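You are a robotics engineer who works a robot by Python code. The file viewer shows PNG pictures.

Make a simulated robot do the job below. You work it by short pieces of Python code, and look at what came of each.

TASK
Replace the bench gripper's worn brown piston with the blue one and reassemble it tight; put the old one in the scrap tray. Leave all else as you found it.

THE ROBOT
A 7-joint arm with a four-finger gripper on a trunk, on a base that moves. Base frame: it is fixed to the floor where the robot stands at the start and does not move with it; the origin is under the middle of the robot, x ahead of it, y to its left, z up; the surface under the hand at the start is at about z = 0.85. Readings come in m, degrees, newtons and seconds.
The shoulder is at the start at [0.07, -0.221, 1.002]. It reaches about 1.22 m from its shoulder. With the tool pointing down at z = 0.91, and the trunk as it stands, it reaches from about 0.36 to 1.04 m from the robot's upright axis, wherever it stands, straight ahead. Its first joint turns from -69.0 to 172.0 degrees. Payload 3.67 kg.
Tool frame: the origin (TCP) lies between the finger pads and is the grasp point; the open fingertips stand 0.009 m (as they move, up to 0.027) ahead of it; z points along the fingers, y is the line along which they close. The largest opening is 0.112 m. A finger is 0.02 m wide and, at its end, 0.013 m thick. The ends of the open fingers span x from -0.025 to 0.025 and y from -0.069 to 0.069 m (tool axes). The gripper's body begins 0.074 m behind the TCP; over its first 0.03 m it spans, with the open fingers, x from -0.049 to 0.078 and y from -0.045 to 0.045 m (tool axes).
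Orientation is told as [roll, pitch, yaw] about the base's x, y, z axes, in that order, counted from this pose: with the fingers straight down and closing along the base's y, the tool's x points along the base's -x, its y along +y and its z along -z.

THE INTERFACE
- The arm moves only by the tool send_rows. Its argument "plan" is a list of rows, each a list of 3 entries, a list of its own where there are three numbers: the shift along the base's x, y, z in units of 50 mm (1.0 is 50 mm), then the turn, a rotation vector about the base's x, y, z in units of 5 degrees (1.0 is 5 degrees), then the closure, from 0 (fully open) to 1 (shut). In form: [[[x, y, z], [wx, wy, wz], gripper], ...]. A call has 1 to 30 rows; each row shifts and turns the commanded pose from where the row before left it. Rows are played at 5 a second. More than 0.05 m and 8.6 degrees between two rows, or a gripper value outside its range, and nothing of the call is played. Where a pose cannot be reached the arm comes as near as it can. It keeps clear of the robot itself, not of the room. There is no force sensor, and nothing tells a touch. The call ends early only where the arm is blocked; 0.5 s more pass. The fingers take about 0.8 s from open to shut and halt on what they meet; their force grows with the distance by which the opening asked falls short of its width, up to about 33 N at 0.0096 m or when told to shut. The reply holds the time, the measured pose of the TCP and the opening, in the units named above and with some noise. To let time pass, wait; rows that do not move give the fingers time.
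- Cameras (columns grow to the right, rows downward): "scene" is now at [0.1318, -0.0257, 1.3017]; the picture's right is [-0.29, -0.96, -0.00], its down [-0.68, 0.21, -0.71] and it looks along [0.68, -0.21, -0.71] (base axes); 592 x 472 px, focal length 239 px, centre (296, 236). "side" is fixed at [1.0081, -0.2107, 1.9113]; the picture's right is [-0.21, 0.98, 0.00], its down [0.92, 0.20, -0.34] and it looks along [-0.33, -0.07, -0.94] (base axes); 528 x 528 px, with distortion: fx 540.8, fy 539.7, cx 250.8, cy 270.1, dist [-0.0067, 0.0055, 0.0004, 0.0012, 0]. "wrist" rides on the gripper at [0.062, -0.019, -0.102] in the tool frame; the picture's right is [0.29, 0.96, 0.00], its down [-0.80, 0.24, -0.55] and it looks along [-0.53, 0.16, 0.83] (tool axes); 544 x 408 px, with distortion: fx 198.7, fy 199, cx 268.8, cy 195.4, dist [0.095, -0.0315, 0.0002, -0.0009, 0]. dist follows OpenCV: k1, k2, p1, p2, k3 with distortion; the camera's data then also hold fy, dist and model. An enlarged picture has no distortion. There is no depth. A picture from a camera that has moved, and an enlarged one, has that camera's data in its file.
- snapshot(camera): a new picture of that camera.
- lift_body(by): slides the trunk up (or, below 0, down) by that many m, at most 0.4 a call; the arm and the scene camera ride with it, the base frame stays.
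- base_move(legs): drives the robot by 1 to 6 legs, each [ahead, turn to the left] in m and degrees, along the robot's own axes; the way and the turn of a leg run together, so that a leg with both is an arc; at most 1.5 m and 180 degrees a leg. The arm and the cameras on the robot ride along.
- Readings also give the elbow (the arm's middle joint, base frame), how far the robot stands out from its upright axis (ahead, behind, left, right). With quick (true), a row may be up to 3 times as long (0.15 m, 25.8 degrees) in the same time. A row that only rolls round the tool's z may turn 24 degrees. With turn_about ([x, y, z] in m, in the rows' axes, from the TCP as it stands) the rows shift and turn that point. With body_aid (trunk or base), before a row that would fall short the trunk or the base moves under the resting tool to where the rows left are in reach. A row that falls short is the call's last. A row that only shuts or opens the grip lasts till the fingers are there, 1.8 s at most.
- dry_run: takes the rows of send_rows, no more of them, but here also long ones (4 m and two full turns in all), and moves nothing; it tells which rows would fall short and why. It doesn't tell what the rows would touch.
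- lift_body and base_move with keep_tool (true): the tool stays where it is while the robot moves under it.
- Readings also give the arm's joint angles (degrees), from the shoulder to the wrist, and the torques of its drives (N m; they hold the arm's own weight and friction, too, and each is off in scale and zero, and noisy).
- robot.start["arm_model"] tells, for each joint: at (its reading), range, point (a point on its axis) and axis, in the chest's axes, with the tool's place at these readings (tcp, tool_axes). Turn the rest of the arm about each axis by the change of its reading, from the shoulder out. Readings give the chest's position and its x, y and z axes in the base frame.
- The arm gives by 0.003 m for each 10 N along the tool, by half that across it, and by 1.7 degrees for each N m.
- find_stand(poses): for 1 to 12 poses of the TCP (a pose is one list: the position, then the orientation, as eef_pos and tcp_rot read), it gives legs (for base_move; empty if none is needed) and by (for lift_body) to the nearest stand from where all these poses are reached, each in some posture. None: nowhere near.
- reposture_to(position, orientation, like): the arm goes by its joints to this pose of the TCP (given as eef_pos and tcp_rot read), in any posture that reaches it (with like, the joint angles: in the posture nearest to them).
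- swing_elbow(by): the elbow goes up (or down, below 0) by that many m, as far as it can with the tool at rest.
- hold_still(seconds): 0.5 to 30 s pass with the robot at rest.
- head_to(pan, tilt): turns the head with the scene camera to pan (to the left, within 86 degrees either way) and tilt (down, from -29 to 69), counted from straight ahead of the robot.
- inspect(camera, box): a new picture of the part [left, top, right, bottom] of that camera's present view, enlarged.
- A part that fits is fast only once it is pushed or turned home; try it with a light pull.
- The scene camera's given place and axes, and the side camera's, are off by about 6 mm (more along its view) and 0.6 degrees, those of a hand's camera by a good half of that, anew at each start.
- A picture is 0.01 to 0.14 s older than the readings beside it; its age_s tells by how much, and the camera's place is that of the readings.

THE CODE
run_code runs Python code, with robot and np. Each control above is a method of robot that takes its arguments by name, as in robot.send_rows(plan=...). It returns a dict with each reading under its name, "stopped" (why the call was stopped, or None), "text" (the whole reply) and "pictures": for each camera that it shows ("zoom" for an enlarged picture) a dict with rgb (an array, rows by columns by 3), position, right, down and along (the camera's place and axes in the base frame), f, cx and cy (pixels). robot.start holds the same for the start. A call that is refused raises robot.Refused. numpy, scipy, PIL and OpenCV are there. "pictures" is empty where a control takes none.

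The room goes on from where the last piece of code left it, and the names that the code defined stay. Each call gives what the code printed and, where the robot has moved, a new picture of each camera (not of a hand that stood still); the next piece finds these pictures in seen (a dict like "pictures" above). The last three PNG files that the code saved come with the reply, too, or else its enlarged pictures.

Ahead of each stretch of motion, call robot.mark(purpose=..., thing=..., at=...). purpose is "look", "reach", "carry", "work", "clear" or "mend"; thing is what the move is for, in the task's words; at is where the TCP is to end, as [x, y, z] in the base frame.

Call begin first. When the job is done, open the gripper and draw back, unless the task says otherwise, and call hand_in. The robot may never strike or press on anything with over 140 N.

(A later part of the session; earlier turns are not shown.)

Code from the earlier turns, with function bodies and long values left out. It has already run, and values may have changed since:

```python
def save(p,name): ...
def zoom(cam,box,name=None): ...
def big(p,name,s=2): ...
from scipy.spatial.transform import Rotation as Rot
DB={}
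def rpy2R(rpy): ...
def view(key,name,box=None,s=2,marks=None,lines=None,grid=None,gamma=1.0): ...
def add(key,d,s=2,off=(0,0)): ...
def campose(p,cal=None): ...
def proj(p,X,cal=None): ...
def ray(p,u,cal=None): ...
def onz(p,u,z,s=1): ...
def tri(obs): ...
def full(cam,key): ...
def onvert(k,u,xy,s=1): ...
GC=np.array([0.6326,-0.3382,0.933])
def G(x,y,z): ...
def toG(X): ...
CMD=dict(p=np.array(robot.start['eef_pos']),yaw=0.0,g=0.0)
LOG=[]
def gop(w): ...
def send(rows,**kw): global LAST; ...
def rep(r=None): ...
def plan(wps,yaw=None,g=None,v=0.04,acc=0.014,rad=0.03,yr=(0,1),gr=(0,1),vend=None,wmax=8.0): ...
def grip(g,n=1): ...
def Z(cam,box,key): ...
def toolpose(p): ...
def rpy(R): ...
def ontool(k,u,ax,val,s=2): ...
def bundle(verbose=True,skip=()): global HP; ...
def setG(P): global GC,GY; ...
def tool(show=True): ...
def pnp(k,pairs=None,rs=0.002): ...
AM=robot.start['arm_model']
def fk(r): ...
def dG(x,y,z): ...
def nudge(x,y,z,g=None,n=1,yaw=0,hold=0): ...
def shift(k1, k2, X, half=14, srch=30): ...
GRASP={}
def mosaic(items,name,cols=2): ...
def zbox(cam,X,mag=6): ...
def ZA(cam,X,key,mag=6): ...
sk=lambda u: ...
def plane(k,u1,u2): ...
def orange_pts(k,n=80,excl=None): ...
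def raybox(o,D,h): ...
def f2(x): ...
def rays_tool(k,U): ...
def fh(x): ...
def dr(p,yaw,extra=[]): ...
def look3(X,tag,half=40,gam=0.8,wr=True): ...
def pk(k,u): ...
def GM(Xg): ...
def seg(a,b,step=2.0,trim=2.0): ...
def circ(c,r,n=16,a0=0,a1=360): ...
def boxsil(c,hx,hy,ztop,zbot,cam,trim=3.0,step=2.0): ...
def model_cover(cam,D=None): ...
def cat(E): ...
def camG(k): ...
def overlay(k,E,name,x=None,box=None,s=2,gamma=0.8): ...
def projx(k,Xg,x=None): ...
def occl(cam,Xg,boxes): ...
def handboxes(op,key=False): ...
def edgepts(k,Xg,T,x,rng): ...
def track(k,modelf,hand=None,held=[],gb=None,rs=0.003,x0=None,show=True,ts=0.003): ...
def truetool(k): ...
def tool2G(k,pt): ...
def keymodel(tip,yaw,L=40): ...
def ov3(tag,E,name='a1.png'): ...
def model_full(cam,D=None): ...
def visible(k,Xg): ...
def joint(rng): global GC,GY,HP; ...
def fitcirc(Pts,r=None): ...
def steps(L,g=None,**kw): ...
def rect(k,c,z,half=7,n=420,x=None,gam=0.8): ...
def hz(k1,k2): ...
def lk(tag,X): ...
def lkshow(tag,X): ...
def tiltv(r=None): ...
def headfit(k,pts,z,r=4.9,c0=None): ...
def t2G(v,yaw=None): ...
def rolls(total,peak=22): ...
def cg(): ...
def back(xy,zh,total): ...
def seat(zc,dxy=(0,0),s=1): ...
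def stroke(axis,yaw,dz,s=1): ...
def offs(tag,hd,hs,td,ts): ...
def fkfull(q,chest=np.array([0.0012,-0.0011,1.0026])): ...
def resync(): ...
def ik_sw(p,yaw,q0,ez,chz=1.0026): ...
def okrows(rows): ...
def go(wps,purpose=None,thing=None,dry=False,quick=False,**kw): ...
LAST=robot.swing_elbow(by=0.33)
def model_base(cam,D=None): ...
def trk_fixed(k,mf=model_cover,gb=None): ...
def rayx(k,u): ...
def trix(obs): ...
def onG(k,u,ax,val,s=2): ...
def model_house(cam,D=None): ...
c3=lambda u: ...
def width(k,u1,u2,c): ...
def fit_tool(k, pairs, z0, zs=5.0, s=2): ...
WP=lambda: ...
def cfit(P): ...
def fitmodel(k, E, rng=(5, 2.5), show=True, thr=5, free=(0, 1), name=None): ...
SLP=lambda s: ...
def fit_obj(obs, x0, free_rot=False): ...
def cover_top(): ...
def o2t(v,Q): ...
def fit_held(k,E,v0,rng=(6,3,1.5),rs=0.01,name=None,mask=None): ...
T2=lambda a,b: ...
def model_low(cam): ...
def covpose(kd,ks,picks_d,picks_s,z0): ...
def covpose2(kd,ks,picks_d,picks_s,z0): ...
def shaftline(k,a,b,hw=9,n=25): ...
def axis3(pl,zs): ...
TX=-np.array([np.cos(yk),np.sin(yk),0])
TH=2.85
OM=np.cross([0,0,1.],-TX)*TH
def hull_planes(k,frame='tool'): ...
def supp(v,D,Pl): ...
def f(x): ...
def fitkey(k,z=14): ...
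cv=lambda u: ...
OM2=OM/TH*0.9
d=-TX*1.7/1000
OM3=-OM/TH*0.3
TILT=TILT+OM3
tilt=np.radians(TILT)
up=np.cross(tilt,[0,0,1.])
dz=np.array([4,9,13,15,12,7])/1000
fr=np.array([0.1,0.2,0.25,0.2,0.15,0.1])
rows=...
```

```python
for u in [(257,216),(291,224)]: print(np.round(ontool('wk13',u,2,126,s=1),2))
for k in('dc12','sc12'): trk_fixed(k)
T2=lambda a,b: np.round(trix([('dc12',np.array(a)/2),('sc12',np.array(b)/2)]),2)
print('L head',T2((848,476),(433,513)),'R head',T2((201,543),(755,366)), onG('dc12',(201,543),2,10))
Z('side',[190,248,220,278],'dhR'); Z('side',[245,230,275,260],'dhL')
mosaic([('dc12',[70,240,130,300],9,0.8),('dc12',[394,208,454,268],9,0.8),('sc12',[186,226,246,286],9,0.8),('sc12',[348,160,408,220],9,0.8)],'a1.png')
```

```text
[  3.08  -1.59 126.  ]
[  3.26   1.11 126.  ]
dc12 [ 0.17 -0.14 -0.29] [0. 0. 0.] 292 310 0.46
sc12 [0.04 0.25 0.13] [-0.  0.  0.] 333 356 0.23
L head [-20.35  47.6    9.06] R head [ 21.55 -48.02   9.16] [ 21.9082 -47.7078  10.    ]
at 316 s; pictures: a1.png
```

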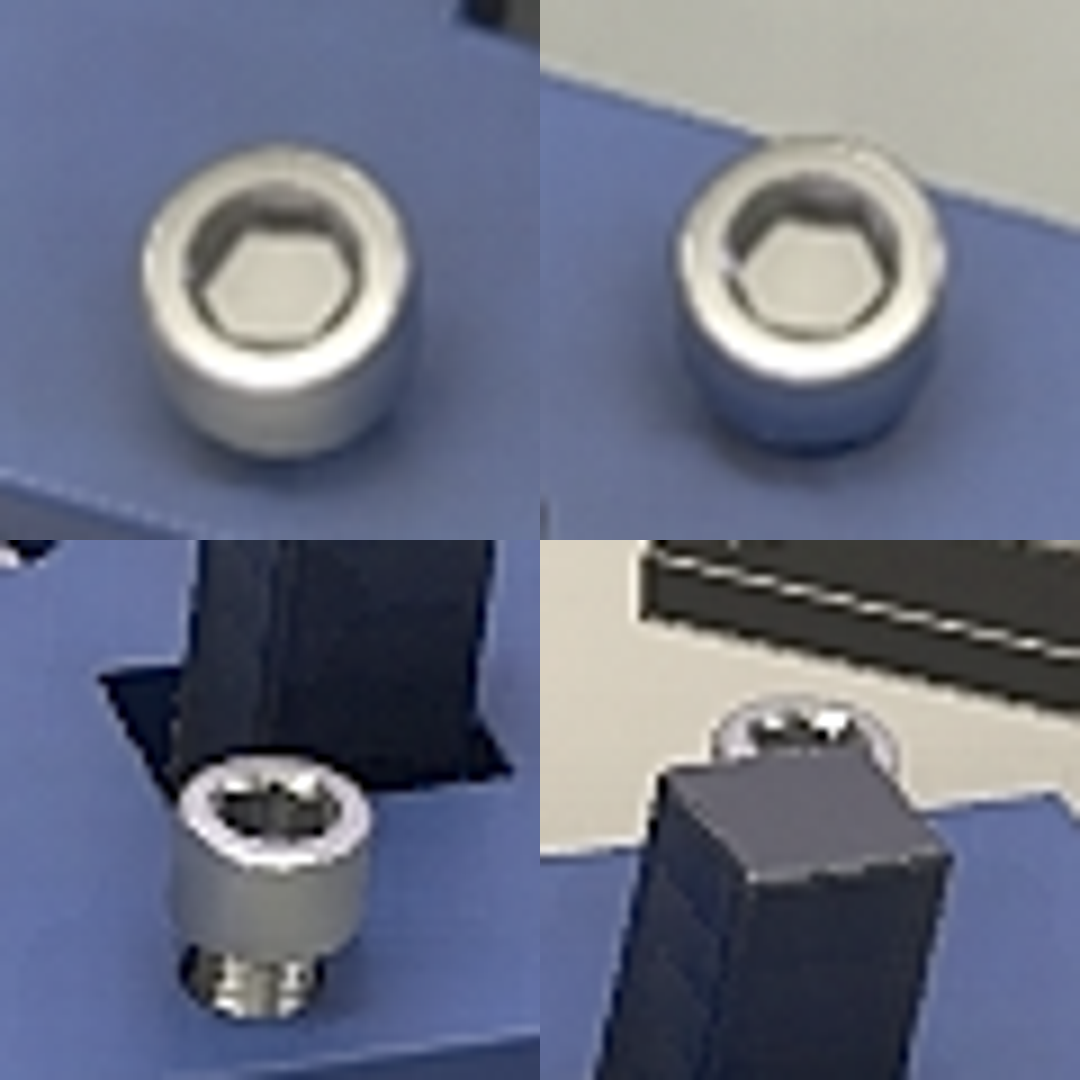

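```python
def hexang(k,px,org,s,z):
    P=np.array([onG(k,np.array(u)/s+org,2,z,s=1) for u in px]); c=P.mean(0); a=np.arctan2(P[:,1]-c[1],P[:,0]-c[0]); return np.round(c,2),round(np.degrees(np.angle(np.exp(6j*a).sum()))/6,1),np.round(np.hypot(*(P-c)[:,:2].T),2)
print('R',hexang('dc12',[(247,228),(320,236),(352,293),(312,345),(232,338),(200,285)],np.array([70,240]),9,6))
print('L',hexang('dc12',[(773-540,222),(850-540,228),(884-540,282),(848-540,335),(770-540,332),(735-540,275)],np.array([394,208]),9,6))
print('R head',onG('dc12',np.array((275,264))/9+[70,240],2,9.6,s=1),'L head',onG('dc12',np.array((810-540,256))/9+[394,208],2,9.6,s=1))
print(LAST['text'])
```

```text
R (array([ 20.61, -48.43,   6.  ]), np.float64(-16.8), array([2.56, 2.47, 2.69, 2.57, 2.49, 2.76]))
L (array([-21.22,  47.39,   6.  ]), np.float64(-15.1), array([2.58, 2.45, 2.66, 2.56, 2.51, 2.69]))
R head [ 21.0547 -48.0209   9.6   ] L head [-20.6344  47.5413   9.6   ]
t: 316.1
eef_pos: [0.4573, -0.8595, 1.0422]
tcp_rot: [-0.3, 0.1, -68.2]
opening: 0.0162
joint angles: [157.5, 22.5, -59.7, 84.3, 9.4, -65.9, 2.6]
joint torques: [22.58, -32.97, -3.67, -15.29, -0.04, -0.12, -0.06]
elbow: [0.2649, -0.4502, 1.4272]
joints allow a turn about the tool's z of: [200.0, -190.0]
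trunk travel left (down, up): [-0.45, 0.39]
robot x, y, heading: [0.0017, -0.0013, 0.2]
stands out: [0.518, 0.28, 0.3, 0.923]
chest position: [-0.0001, -0.0016, 1.0019]
chest axes: [[1.0, 0.0, -0.0002], [0.0, 1.0, 0.0006], [0.0002, -0.0006, 1.0]]
head pan, tilt: [-17.1, 45.0]
at 316 s; pictures: none, as the robot has not moved
```

```python
L=[k for k in DB if len(k)<=3 and k[0]=='d' and 'cmd' in DB[k] and toG(DB[k]['cmd']['p'])[2]>120]
for k in L: print(k,np.round(toG(DB[k]['cmd']['p']),1),round(DB[k]['cmd']['yaw']), 's'+k[1:] in DB)
hi=[k for k in L if DB[k]['cmd']['yaw']>100]; print(hi)
mosaic([(p+k[1:],None,0.6,0.8) for k in (hi[0],hi[2],hi[-1]) for p in 'ds'],'a1.png')
```

```text
dA [ 21.  -47.8 134.7] -153 True
dB [ 20.7 -49.1 126.2] -153 True
dC [ 20.7 -49.1 126.2] -141 True
dD [ 20.7 -49.1 126.2] -113 True
dE [ 20.7 -49.1 126.2] -97 True
dF [ 19.4 -48.8 127. ] 123 True
dG [ 18.2 -49.6 127.3] 160 True
dH [ 18.2 -49.6 133.8] -140 True
dI [ 22.3 -46.2 127.6] -133 True
dJ [ 23.3 -46.  132.6] -144 True
dK [ 23.3 -46.  128.3] -129 True
dL [ 20.9 -48.  128.6] 160 True
dM [ 22.9 -46.4 133.5] -144 True
dN [ 20.9 -48.  129.5] 160 True
dO0 [ 22.5 -46.6 134.5] -144 True
dO [ 20.9 -48.  130.4] 160 True
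dP0 [ 22.4 -46.5 135.3] -144 True
dP [ 20.9 -48.  131.3] 160 True
dQ [ 20.9 -48.  139.3] 160 True
dR [-20.1  49.2 134.5] -128 True
d3 [-20.1  49.2 134.5] -128 True
dS [-19.5  48.2 127.6] -113 True
dT [-20.9  47.8 128. ] 160 True
dU [-19.8  47.9 132.9] -144 True
dV0 [-21.6  48.3 132.9] -144 True
dV [-20.9  47.8 128.8] 160 True
dW0 [-21.3  49.  133.7] -144 True
dW [-21.   48.2 129.6] 160 True
dY [-21.1  48.2 131.3] 160 True
dX [-21.1  48.2 130.5] 160 True
dZ [-21.7  49.  142.3] 160 True
['dF', 'dG', 'dL', 'dN', 'dO', 'dP', 'dQ', 'dT', 'dV', 'dW', 'dY', 'dX', 'dZ']
at 316 s; pictures: a1.png
```

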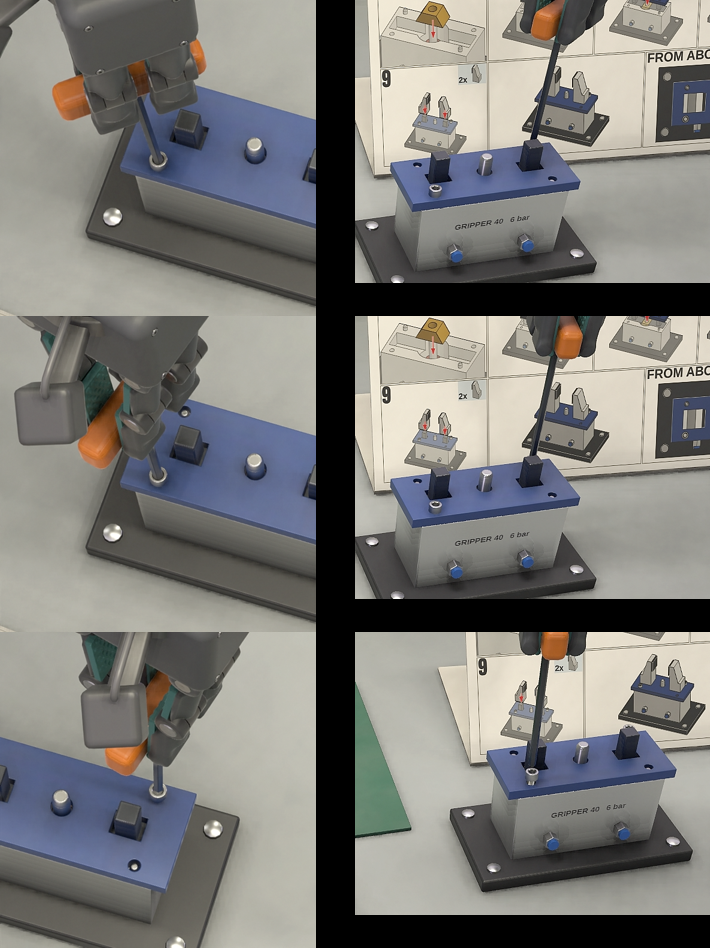

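```python
print(AM['range'])
c=cg()
W=[G(c[0]+8,c[1]+20,170),G(-21,50.2,170),G(-21,50.2,137.5)]
rows=plan(W,yaw=156,v=0.04,acc=0.012,rad=0.03,yr=(0.04,0.95),wmax=16)
print(len(rows),max(abs(r[1][2])*5 for r in rows))
for kw in ({},):
    t=robot.dry_run(plan=rows)['text']; print(t)
rows2=plan(W,yaw=156,v=0.03,acc=0.012,rad=0.03,yr=(0.02,0.97),wmax=8.5); print(len(rows2)); print(robot.dry_run(plan=rows2[:30])['text'])
```

```text
[[-66.0, 170.0], [-23.0, 147.0], [-147.0, 147.0], [2.0, 144.0], [-164.0, 164.0], [-115.0, 115.0], [-172.0, 172.0]]
20 14.441595918735459
would fall short: row 18 (row 18: joint 1, 7 at its end (1 is at the shoulder); short by 0.007 m and 3.0 degrees; another posture of the arm reaches the last pose; with body_aid the robot looks for a place from which the rows are in reach)
30
every row is in reach
at 316 s; pictures: scene, wrist, side
```

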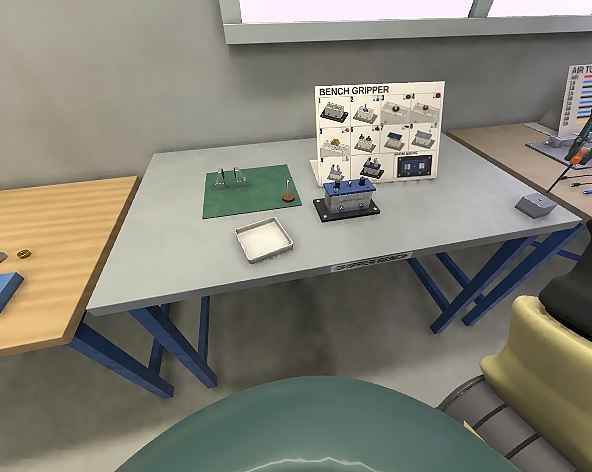

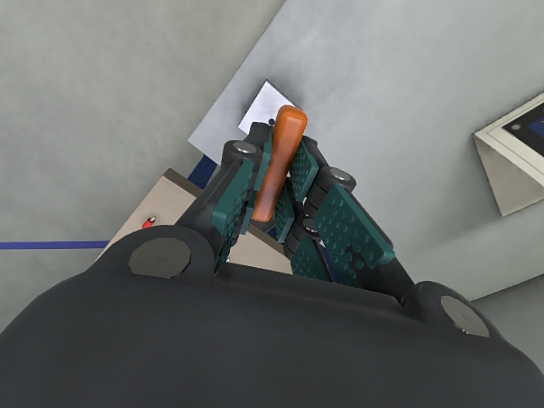

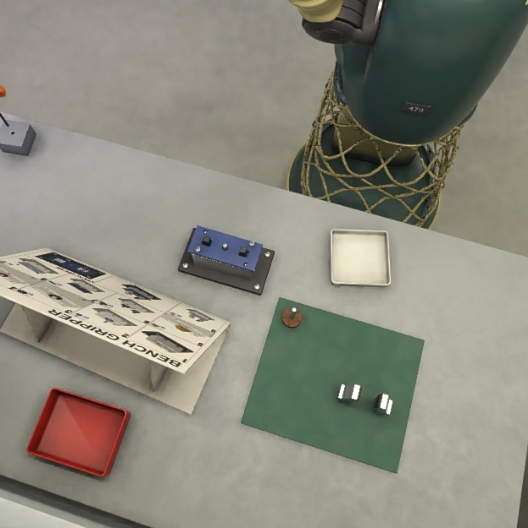

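```python
LIM=np.array(AM['range'])
def jac(q):
    p,R,_=fkfull(q); J=np.zeros((6,7))
    for i in range(7):
        dq=np.array(q,float); dq[i]+=0.01; p2,R2,_=fkfull(dq); J[:3,i]=(p2-p)/np.radians(0.01); J[3:,i]=Rot.from_matrix(R2@R.T).as_rotvec()/np.radians(0.01)
    return p,R,J
def simik(q,rows,w=np.ones(7),sub=2,trace=False):
    q=np.array(q,float); p,R,_=fkfull(q); T=[]
    for d,rv,g in rows:
        n=max(sub,int(np.linalg.norm(rv)*5/6)+1,int(np.linalg.norm(d)*50/20)+1)
        for s in range(n):
            p=p+np.array(d)*0.05/n; R=Rot.from_rotvec(np.radians(np.array(rv)*5/n)).as_matrix()@R
            for it in range(2):
                p0,R0,J=jac(q); e=np.r_[p-p0,Rot.from_matrix(R@R0.T).as_rotvec()]; ww=w.copy()
                for _ in range(3):
                    dq=np.degrees(ww*np.linalg.lstsq(J*ww,e,rcond=None)[0]); bad=((q+dq<LIM[:,0])|(q+dq>LIM[:,1]))&(ww>0)
                    if not bad.any(): break
                    ww[bad]=0
                q=np.clip(q+dq,LIM[:,0],LIM[:,1])
        T.append(q.copy())
    return np.array(T) if trace else q
R1=lambda dy,d=(0,0,0):[[list(dG(*d)/0.05),[0,0,dy/5],1]]
print(np.round(simik(LOG[29][1]['joint angles'],R1(289))),LOG[30][1]['joint angles'])
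print(np.round(simik(LOG[30][1]['joint angles'],R1(-304))),LOG[31][1]['joint angles'])
print(np.round(simik(LOG[18][1]['joint angles'],R1(-84.8,(155.8,489.4,33.5)))),LOG[19][1]['joint angles'])
print(np.round(simik(LOG[50][1]['joint angles'],R1(289))),LOG[51][1]['joint angles'])
```

```text
[ 157.   50.   31.  104.  -53.  -84. -129.] [157.9, 50.3, 30.9, 104.6, -53.9, -83.6, -129.0]
[159. -10. -29. 104.  22. -63. 109.] [158.6, -11.3, -29.8, 104.4, 22.3, -63.6, 108.6]
[150. -22. -44. 104.  38. -71. 104.] [157.5, -13.5, -32.4, 104.4, 25.5, -65.0, 114.6]
[ 139.   56.   62.  112.  -61.  -94. -110.] [139.3, 55.8, 61.4, 111.6, -60.5, -93.6, -110.2]
at 316 s; pictures: none, as the robot has not moved
```

```python
q0=LAST['joint angles']
for nm,xy in (('L',(-21,50.2)),('R',(21,-45.6))):
  for y0 in (156,96):
    for yr in ((0.02,0.97),(0.4,0.97)):
        W=[G(c[0]+8,c[1]+20,170),G(*xy,170),G(*xy,137.5)]
        rows=plan(W,yaw=y0,v=0.04,acc=0.012,rad=0.03,yr=yr,wmax=20)
        T=simik(q0,rows,trace=True); qe=simik(T[-1],R1(-305))
        print(nm,y0,yr,len(rows),'J1max',round(T[:,0].max()),np.round(T[-1]),'-> after stroke',np.round(qe))
```

```text
L 156 (0.02, 0.97) 20 J1max 170 [ 169.   -6.  -12.  111.    9.  -59. -172.] -> after stroke [163. -23. -28. 111.  31. -66. 113.]
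L 156 (0.4, 0.97) 23 J1max 170 [ 169.   -6.  -12.  111.   10.  -59. -172.] -> after stroke [163. -23. -28. 111.  31. -66. 113.]
L 96 (0.02, 0.97) 20 J1max 170 [ 169.   -7.  -13.  111.   11.  -59. -113.] -> after stroke [160. -23. -32. 112.  33. -66. 167.]
L 96 (0.4, 0.97) 20 J1max 170 [ 169.   -7.  -13.  111.   11.  -59. -113.] -> after stroke [160. -23. -32. 112.  33. -66. 167.]
R 156 (0.02, 0.97) 18 J1max 170 [ 168.   15.   -6.  104.  -15.  -62. -158.] -> after stroke [150. -23. -45. 104.  39. -72.  99.]
R 156 (0.4, 0.97) 23 J1max 170 [ 168.   19.   -3.  104.  -20.  -63. -153.] -> after stroke [150. -22. -44. 104.  38. -72. 100.]
R 96 (0.02, 0.97) 18 J1max 170 [ 167.   13.   -7.  104.  -13.  -61. -100.] -> after stroke [150. -22. -44. 104.  38. -71. 160.]
R 96 (0.4, 0.97) 18 J1max 170 [168.  17.  -4. 104. -18. -63. -95.] -> after stroke [150. -22. -45. 104.  38. -72. 159.]
at 316 s; pictures: none, as the robot has not moved
```

```python
for nm,xy,qq in (('R',(21,-45.6),[158,48,28,104,-52,-85,-126]),('L',(-21,50.2),[146,50,52,111,-56,-91,-114])):
    qt,err,el=ik_sw(G(*xy,165),156,np.array(qq,float),qq[1]); print(nm,np.round(qt,1),err,el)
    for f in np.linspace(0,1,11):
        p,R,pts=fkfull(np.array(q0)*(1-f)+qt*f); tip=p+R[:,2]*0.126; print('  ',round(f,1),np.round(p,3),'tip',np.round(tip,3),'tilt',round(np.degrees(np.arccos(-R[2,2])),1),'elbow',np.round(pts[3],2))
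    print('  stroke end',np.round(simik(qt,R1(-305))))
```

```text
R [ 160.6   48.    29.8  102.9  -50.9  -85.2 -126.5] 5.551115123125783e-13 [ 0.2213 -0.5962  1.3333]
   0.0 [ 0.457 -0.86   1.043] tip [ 0.456 -0.86   0.917] tilt 0.2 elbow [ 0.27 -0.45  1.43]
   0.1 [ 0.496 -0.808  0.999] tip [ 0.489 -0.795  0.874] tilt 6.8 elbow [ 0.27 -0.47  1.42]
   0.2 [ 0.531 -0.753  0.967] tip [ 0.516 -0.731  0.844] tilt 12.3 elbow [ 0.26 -0.48  1.41]
   0.3 [ 0.561 -0.696  0.948] tip [ 0.538 -0.668  0.828] tilt 16.4 elbow [ 0.26 -0.5   1.4 ]
   0.4 [ 0.586 -0.64   0.941] tip [ 0.558 -0.611  0.822] tilt 18.9 elbow [ 0.26 -0.52  1.39]
   0.5 [ 0.608 -0.586  0.945] tip [ 0.575 -0.559  0.826] tilt 19.7 elbow [ 0.25 -0.53  1.38]
   0.6 [ 0.625 -0.536  0.958] tip [ 0.591 -0.513  0.839] tilt 18.9 elbow [ 0.25 -0.54  1.37]
   0.7 [ 0.638 -0.49   0.981] tip [ 0.607 -0.472  0.86 ] tilt 16.5 elbow [ 0.24 -0.56  1.36]
   0.8 [ 0.648 -0.45   1.011] tip [ 0.623 -0.438  0.888] tilt 12.4 elbow [ 0.24 -0.57  1.35]
   0.9 [ 0.653 -0.414  1.05 ] tip [ 0.639 -0.409  0.925] tilt 6.9 elbow [ 0.23 -0.58  1.34]
code189:4: RuntimeWarning: invalid value encountered in arccos
  p,R,pts=fkfull(np.array(q0)*(1-f)+qt*f); tip=p+R[:,2]*0.126; print('  ',round(f,1),np.round(p,3),'tip',np.round(tip,3),'tilt',round(np.degrees(np.arccos(-R[2,2])),1),'elbow',np.round(pts[3],2))
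   1.0 [ 0.653 -0.384  1.095] tip [ 0.653 -0.384  0.969] tilt nan elbow [ 0.22 -0.6   1.33]
  stroke end [158. -14. -34. 103.  25. -68. 110.]
L [ 152.2   50.    47.3  109.9  -53.3  -88.7 -111.2] 2.7755575615628914e-13 [ 0.2584 -0.603   1.3054]
   0.0 [ 0.457 -0.86   1.043] tip [ 0.456 -0.86   0.917] tilt 0.2 elbow [ 0.27 -0.45  1.43]
   0.1 [ 0.505 -0.793  0.985] tip [ 0.496 -0.777  0.861] tilt 8.6 elbow [ 0.27 -0.47  1.42]
   0.2 [ 0.545 -0.72   0.945] tip [ 0.525 -0.693  0.823] tilt 15.6 elbow [ 0.28 -0.49  1.4 ]
   0.3 [ 0.576 -0.646  0.921] tip [ 0.545 -0.613  0.803] tilt 20.8 elbow [ 0.28 -0.5   1.39]
   0.4 [ 0.599 -0.574  0.912] tip [ 0.56  -0.54   0.797] tilt 24.1 elbow [ 0.28 -0.52  1.38]
   0.5 [ 0.615 -0.507  0.917] tip [ 0.571 -0.476  0.803] tilt 25.3 elbow [ 0.28 -0.53  1.37]
   0.6 [ 0.626 -0.446  0.934] tip [ 0.58  -0.421  0.82 ] tilt 24.3 elbow [ 0.28 -0.55  1.35]
   0.7 [ 0.631 -0.393  0.962] tip [ 0.59  -0.376  0.844] tilt 21.1 elbow [ 0.28 -0.56  1.34]
   0.8 [ 0.632 -0.349  0.999] tip [ 0.6   -0.338  0.878] tilt 15.8 elbow [ 0.27 -0.57  1.33]
   0.9 [ 0.629 -0.312  1.043] tip [ 0.61  -0.308  0.919] tilt 8.7 elbow [ 0.27 -0.59  1.32]
   1.0 [ 0.62  -0.285  1.095] tip [ 0.62  -0.285  0.969] tilt nan elbow [ 0.26 -0.6   1.31]
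  stroke end [170.  21.  10. 109. -25. -66. 166.]
at 316 s; pictures: none, as the robot has not moved
```

```python
xy=(21,-45.6)
W=[G(c[0]+8,c[1]+20,170),G(*xy,170),G(*xy,137.5)]
base=plan(W,v=0.045,acc=0.012,rad=0.03); n=len(base); print(n)
def mk(extra,start):
    # slow the end of the path down and put the winding there
    P=np.r_[[np.zeros(3)],np.cumsum([r[0] for r in base],0)]
    t=np.r_[np.arange(0,n-5),np.linspace(n-5,n,6+extra)]
    Pn=np.stack([np.interp(t,np.arange(n+1),P[:,k]) for k in range(3)],1); N=len(t)-1
    w=np.array([0 if i<start else min(1,(i-start+1)/3,(N-i-0.5)/2.5) for i in range(N)]); w=w/w.sum()*(156-CMD['yaw'])
    return [[list(map(float,Pn[i+1]-Pn[i])),[0.,0.,float(w[i]/5)],1.0] for i in range(N)]
for extra,start in ((3,6),(5,9),(6,11)):
    rows=mk(extra,start); T=simik(q0,rows,trace=True); print(extra,start,len(rows),'wmax',round(max(r[1][2] for r in rows)*5,1),'J1max',round(T[:,0].max()),np.round(T[-1]),np.round(simik(T[-1],R1(-305))),robot.dry_run(plan=rows)['text'])
```

```text
16
3 6 19 wmax 20.8 J1max 170 [ 168.   29.    6.  104.  -33.  -68. -142.] [150. -23. -45. 104.  39. -72.  99.] every row is in reach
5 9 21 wmax 22.9 J1max 170 [ 166.   35.   12.  104.  -39.  -72. -137.] [150. -22. -44. 104.  38. -72. 100.] every row is in reach
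6 11 22 wmax 25.5 J1max 169 [ 167.   35.   11.  104.  -38.  -71. -137.] [150. -22. -45. 104.  38. -72.  99.] every row is in reach
at 316 s; pictures: scene, wrist, side
```

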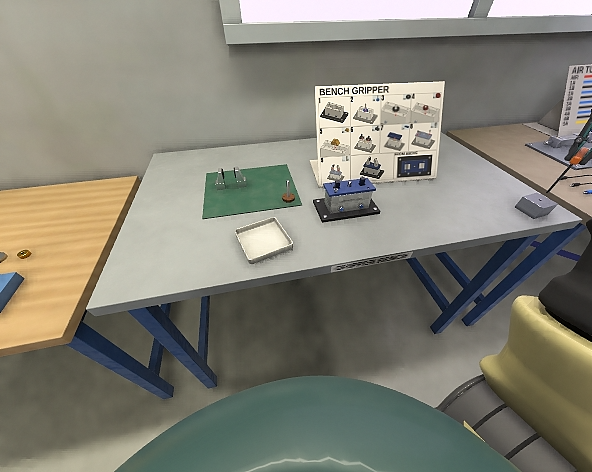

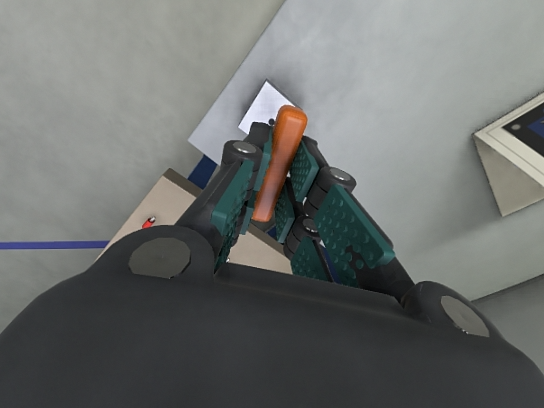

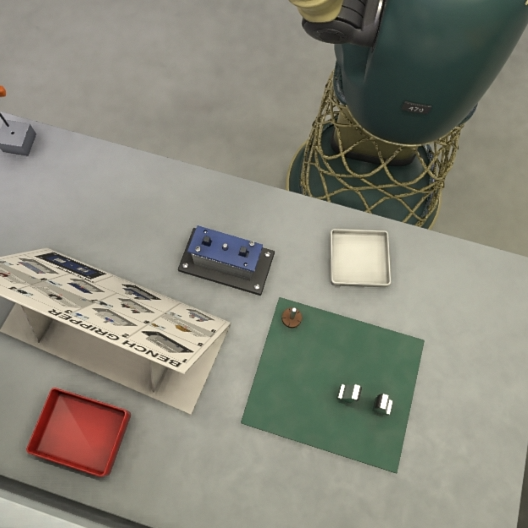

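```python
W=[G(c[0]+8,c[1]+20,170),G(*xy,170),G(*xy,139)]
base=plan(W,v=0.045,acc=0.012,rad=0.03); n=len(base); rows=mk(4,6); print(len(rows),max(r[1][2] for r in rows)*5)
if okrows(rows):
    robot.mark(purpose='carry',thing='hex key',at=[float(v) for v in W[-1]])
    rep(send(rows,quick=True))
XR=G(21.1,-47.9,9.6); XL=G(-21.0,47.7,9.6)
lk('R1',XR); view('dR1','a2.png',s=2,gamma=0.8); view('sR1','a3.png',s=2,gamma=0.8)
```

```text
20 19.000000000000007
t 320.5 stop None | cmdG [ 21.  -45.6 139. ] yaw 156.0 | measG [ 21.9 -44.3 139.4] [-0.1, -0.2, 155.9] open 0.0162
   q [167.3, 29.9, 7.2, 104.2, -32.9, -69.0, -141.9] tau [26.86, -19.24, 8.94, -13.32, 0.05, 0.08, -0.01] chest z 1.0021
at 320 s; pictures: scene, wrist, side, a1.png, a2.png, a3.png
```

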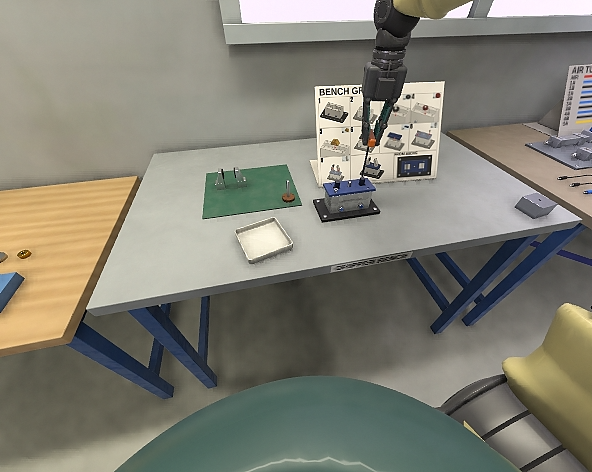

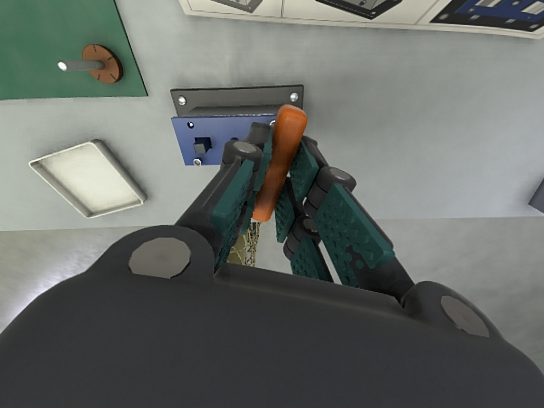

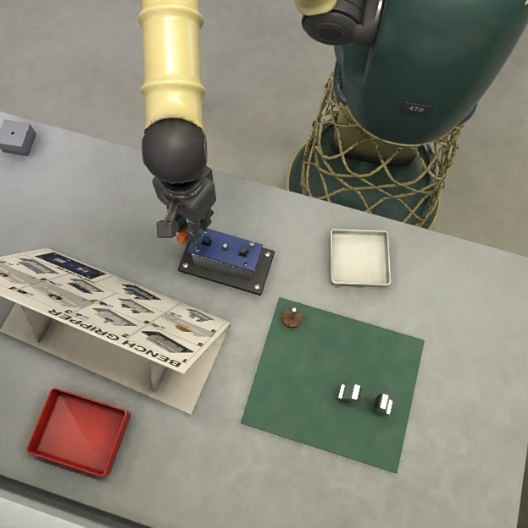

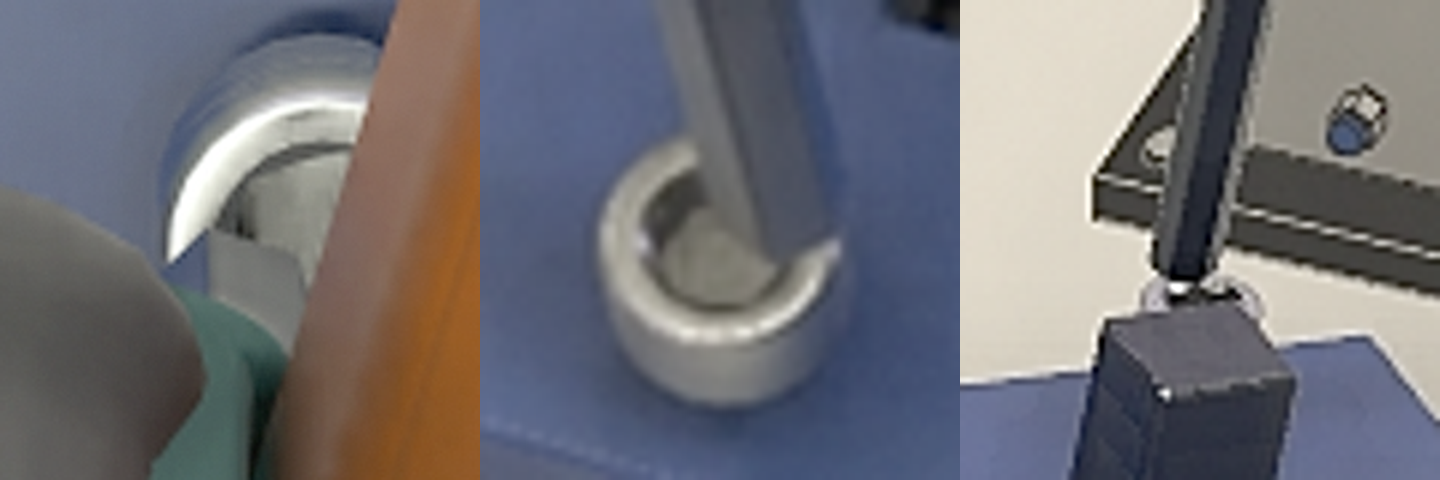

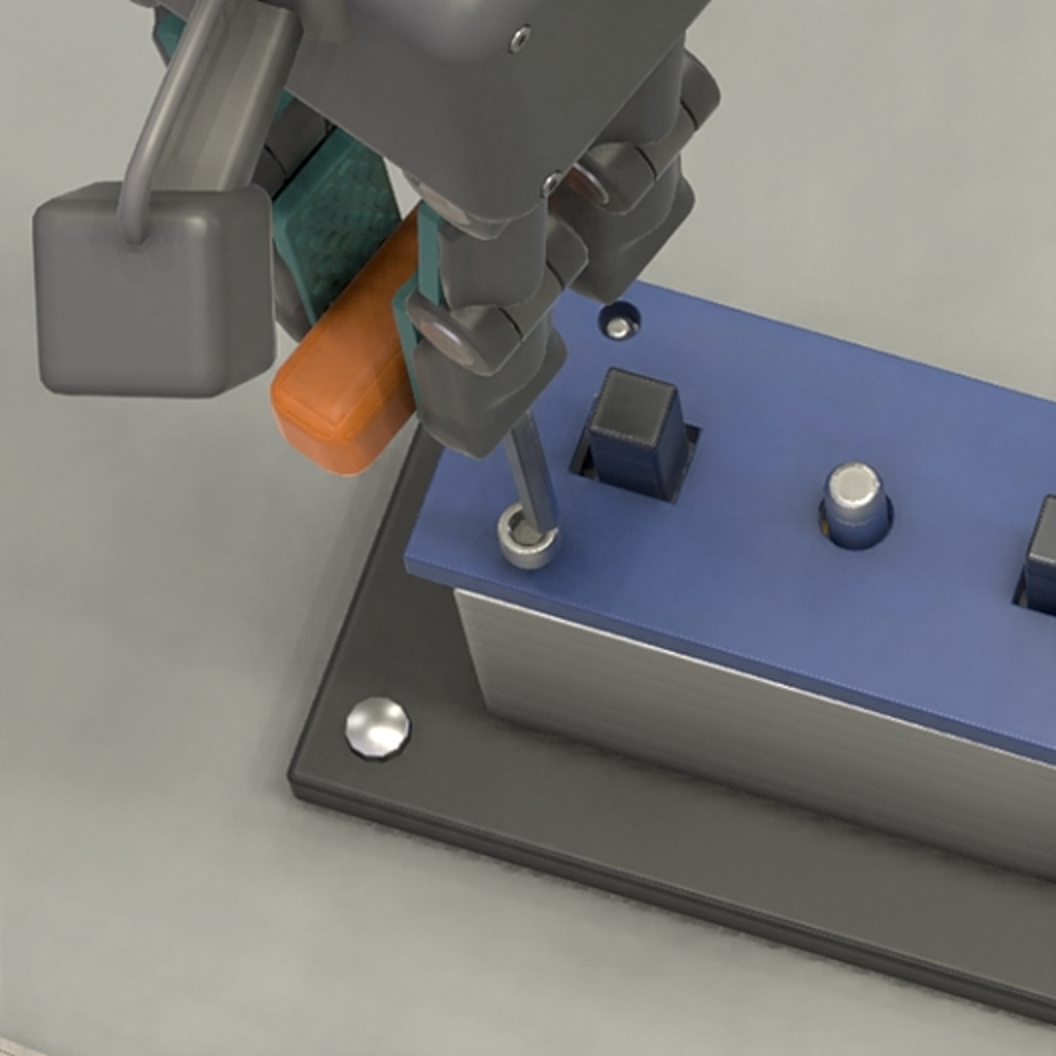

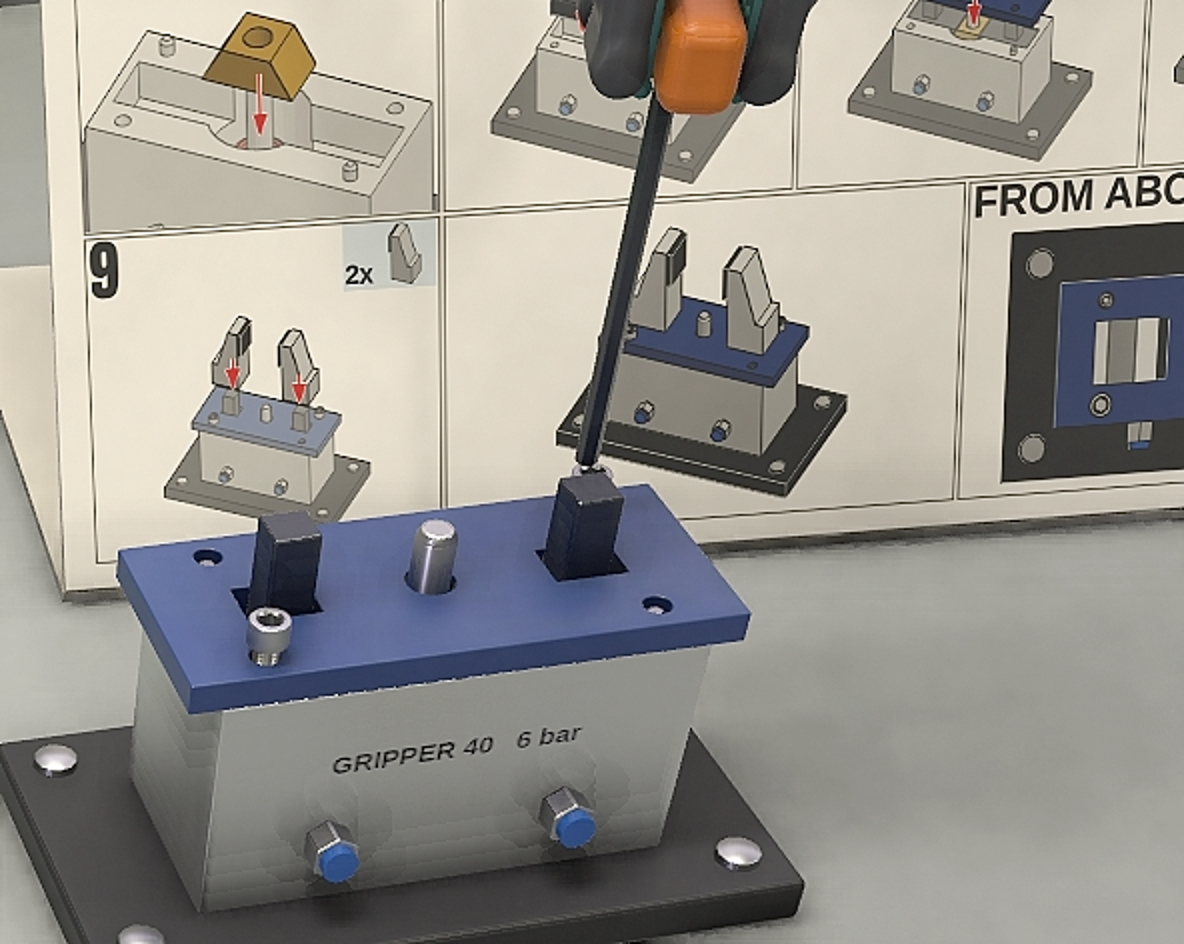

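```python
mv=offs('R1',(720,236),(1203,305),(779,213),(1183,262))
# wrist cross-check: head rim circle and key tip in the tool frame
P=np.array([ontool('wR1',pk('wR1',u),2,130,s=1) for u in [(167,255),(180,195),(215,140),(270,105),(325,92),(368,95)]]); hc=fitcirc(P,4.9); print('head in tool',hc, cfit(P)[:2])
print('tip corners',[np.round(ontool('wR1',pk('wR1',u),2,126,s=1),2) for u in [(211,231),(297,252)]])
y=np.radians(CMD['yaw']); tx=toG(GC-np.array([np.cos(y),np.sin(y),0])/1000); ty=np.array([tx[1],-tx[0],0]); d=hc-[0.65,-0.2]; print('move by wrist',d[0]*tx+d[1]*ty)
```

```text
head [ 20.7753 -47.9665   9.3855] tip [ 20.6309 -45.213   13.7045] move [ 0.1444 -2.7535 -4.319 ]
head in tool [2.275  2.5945] (array([2.3332, 2.5146]), np.float64(4.81647445440192))
tip corners [array([  3.08,  -1.42, 126.  ]), array([  3.23,   1.14, 126.  ])]
move by wrist [ 0.6312 -3.1704  0.    ]
at 320 s; pictures: none, as the robot has not moved
```

```python
robot.mark(purpose='work',thing='right cover screw',at=[float(v) for v in G(21.4,-48.5,131)])
steps([(0.4,-2.9,-1.5),(0,0,-1),(0,0,0)])
lk('R2',XR)
```

```text
t 321.4 stop None | cmdG [ 21.4 -48.5 136.5] yaw 156.0 | measG [ 22.5 -47.5 137.8] [-0.1, -0.2, 155.8] open 0.0162
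   q [167.3, 30.0, 6.9, 104.4, -33.1, -68.7, -141.8] tau [25.94, -19.58, 8.86, -13.15, -0.06, 0.07, 0.03] chest z 1.0021
at 321 s; pictures: scene, wrist, side, a1.png
```

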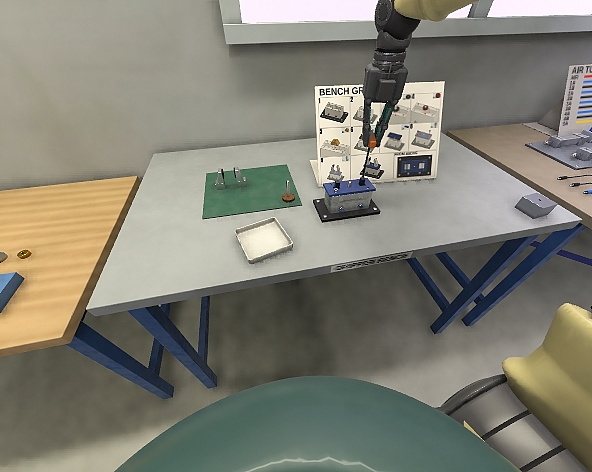

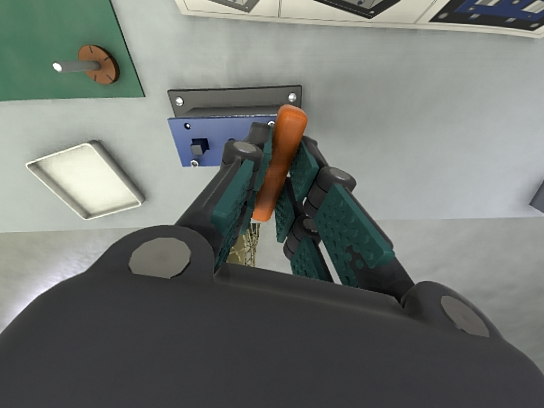

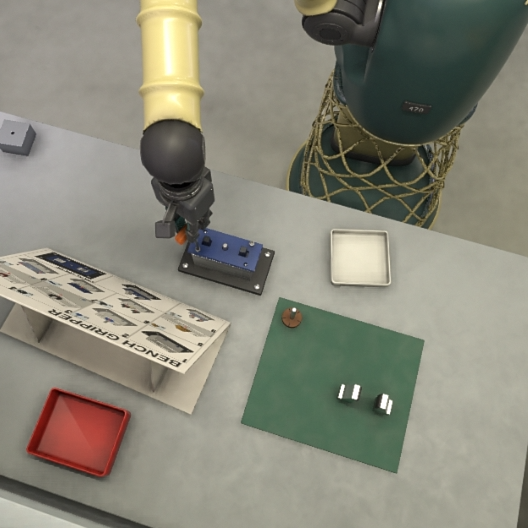

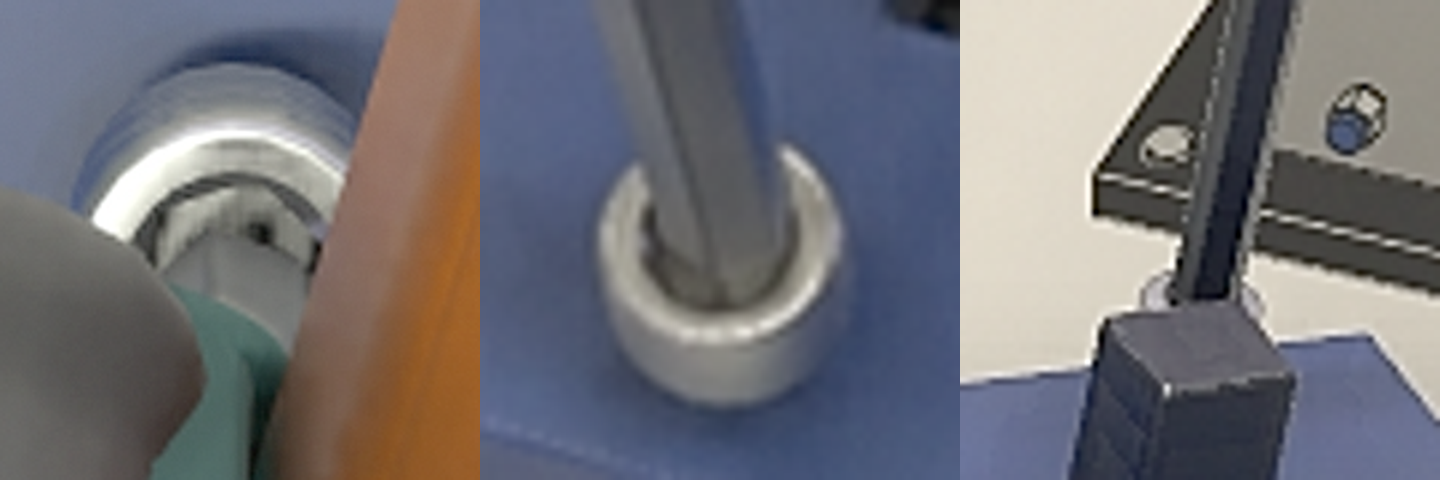

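```python
e=seat(131.0,s=-1)
lk('R3',XR)
```

```text
t 323.1 stop None | cmdG [ 21.4 -48.5 131. ] yaw 141.0 | measG [ 21.5 -48.2 133.7] [-0.4, 0.3, 140.8] open 0.0162
   q [167.8, 26.9, 3.7, 105.0, -29.8, -65.7, -129.9] tau [23.86, -16.71, 6.3, -11.74, -0.24, -0.58, -0.03] chest z 1.0021
   tool G [ 18.39 -46.62 134.02] rpy [ -0.39   0.31 140.66]  minus cmd [-3.01  1.88  3.02]
   above cmd 2.3 tilt [0.47 0.16]
at 323 s; pictures: scene, wrist, side, a1.png
```

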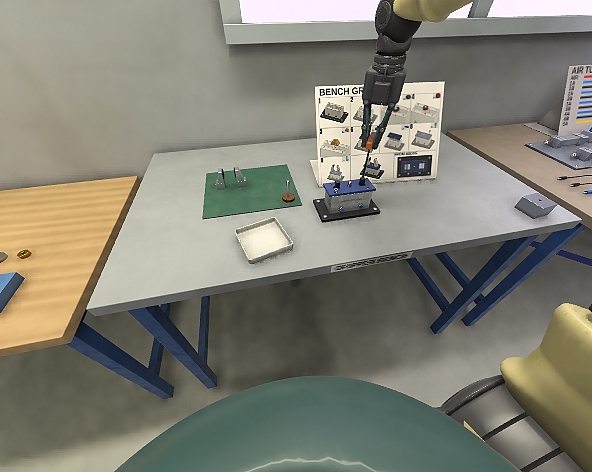

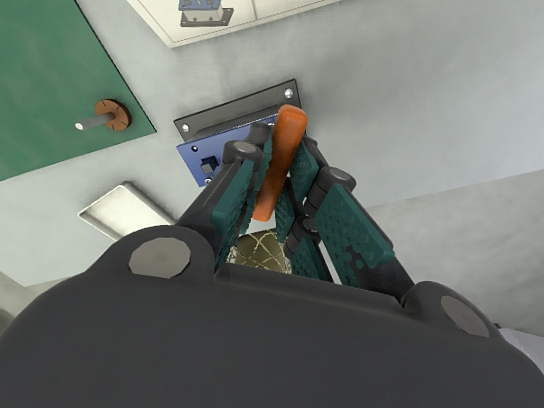

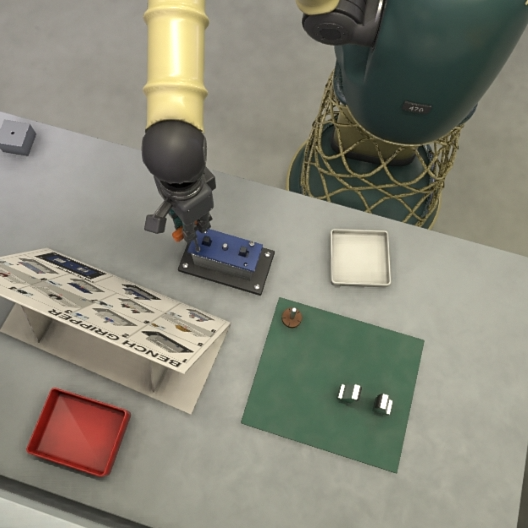

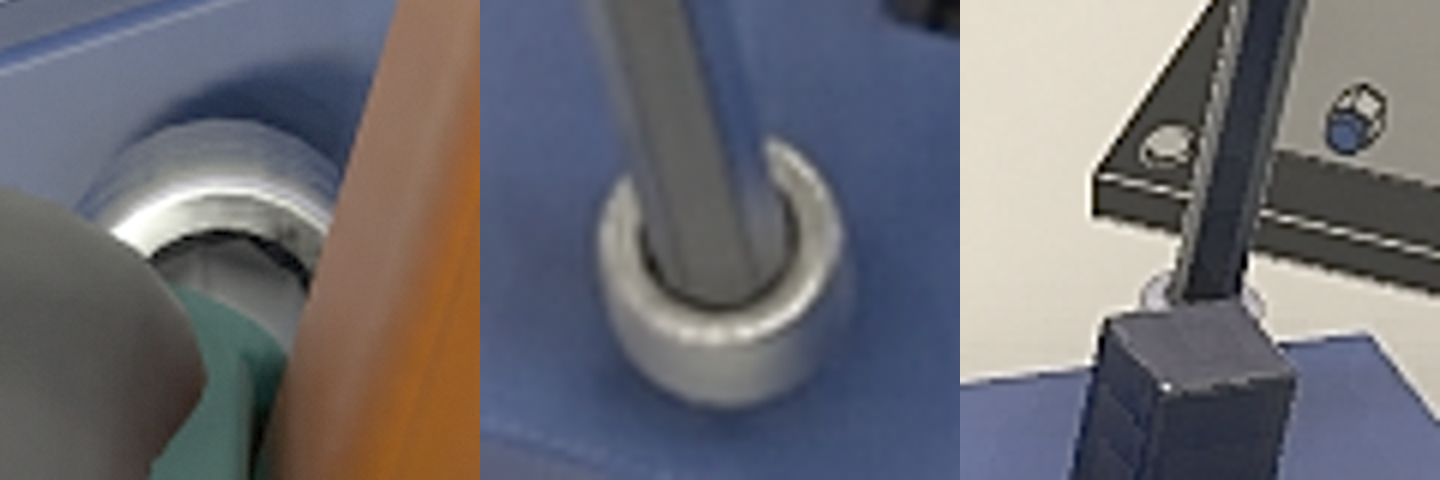

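```python
print(robot.dry_run(plan=[[[0,0,0],[0,0,(-150-CMD['yaw'])/5],1.0]])['text'])
stroke((22.5,-47.3),-150,-0.4,s=-1)
lk('R4',XR); view('dR4','a2.png',s=2,gamma=0.8); view('sR4','a3.png',s=2,gamma=0.8)
```

```text
every row is in reach
t 326.9 stop None | cmdG [ 22.5 -47.3 130.6] yaw -150.0 | measG [ 22.7 -46.6 131.9] [0.2, -0.8, -150.1] open 0.0162
   q [156.5, -14.4, -33.3, 104.3, 25.9, -65.4, 111.2] tau [30.51, 0.34, -6.77, -13.85, 0.75, 0.28, -0.09] chest z 1.0019
   tool G [ 22.27 -47.7  133.5 ] rpy [   0.13   -0.8  -150.26]  minus cmd [-0.23 -0.4   2.9 ]
   tilt [-0.54 -0.62]
at 327 s; pictures: scene, wrist, side, a1.png, a2.png, a3.png
```

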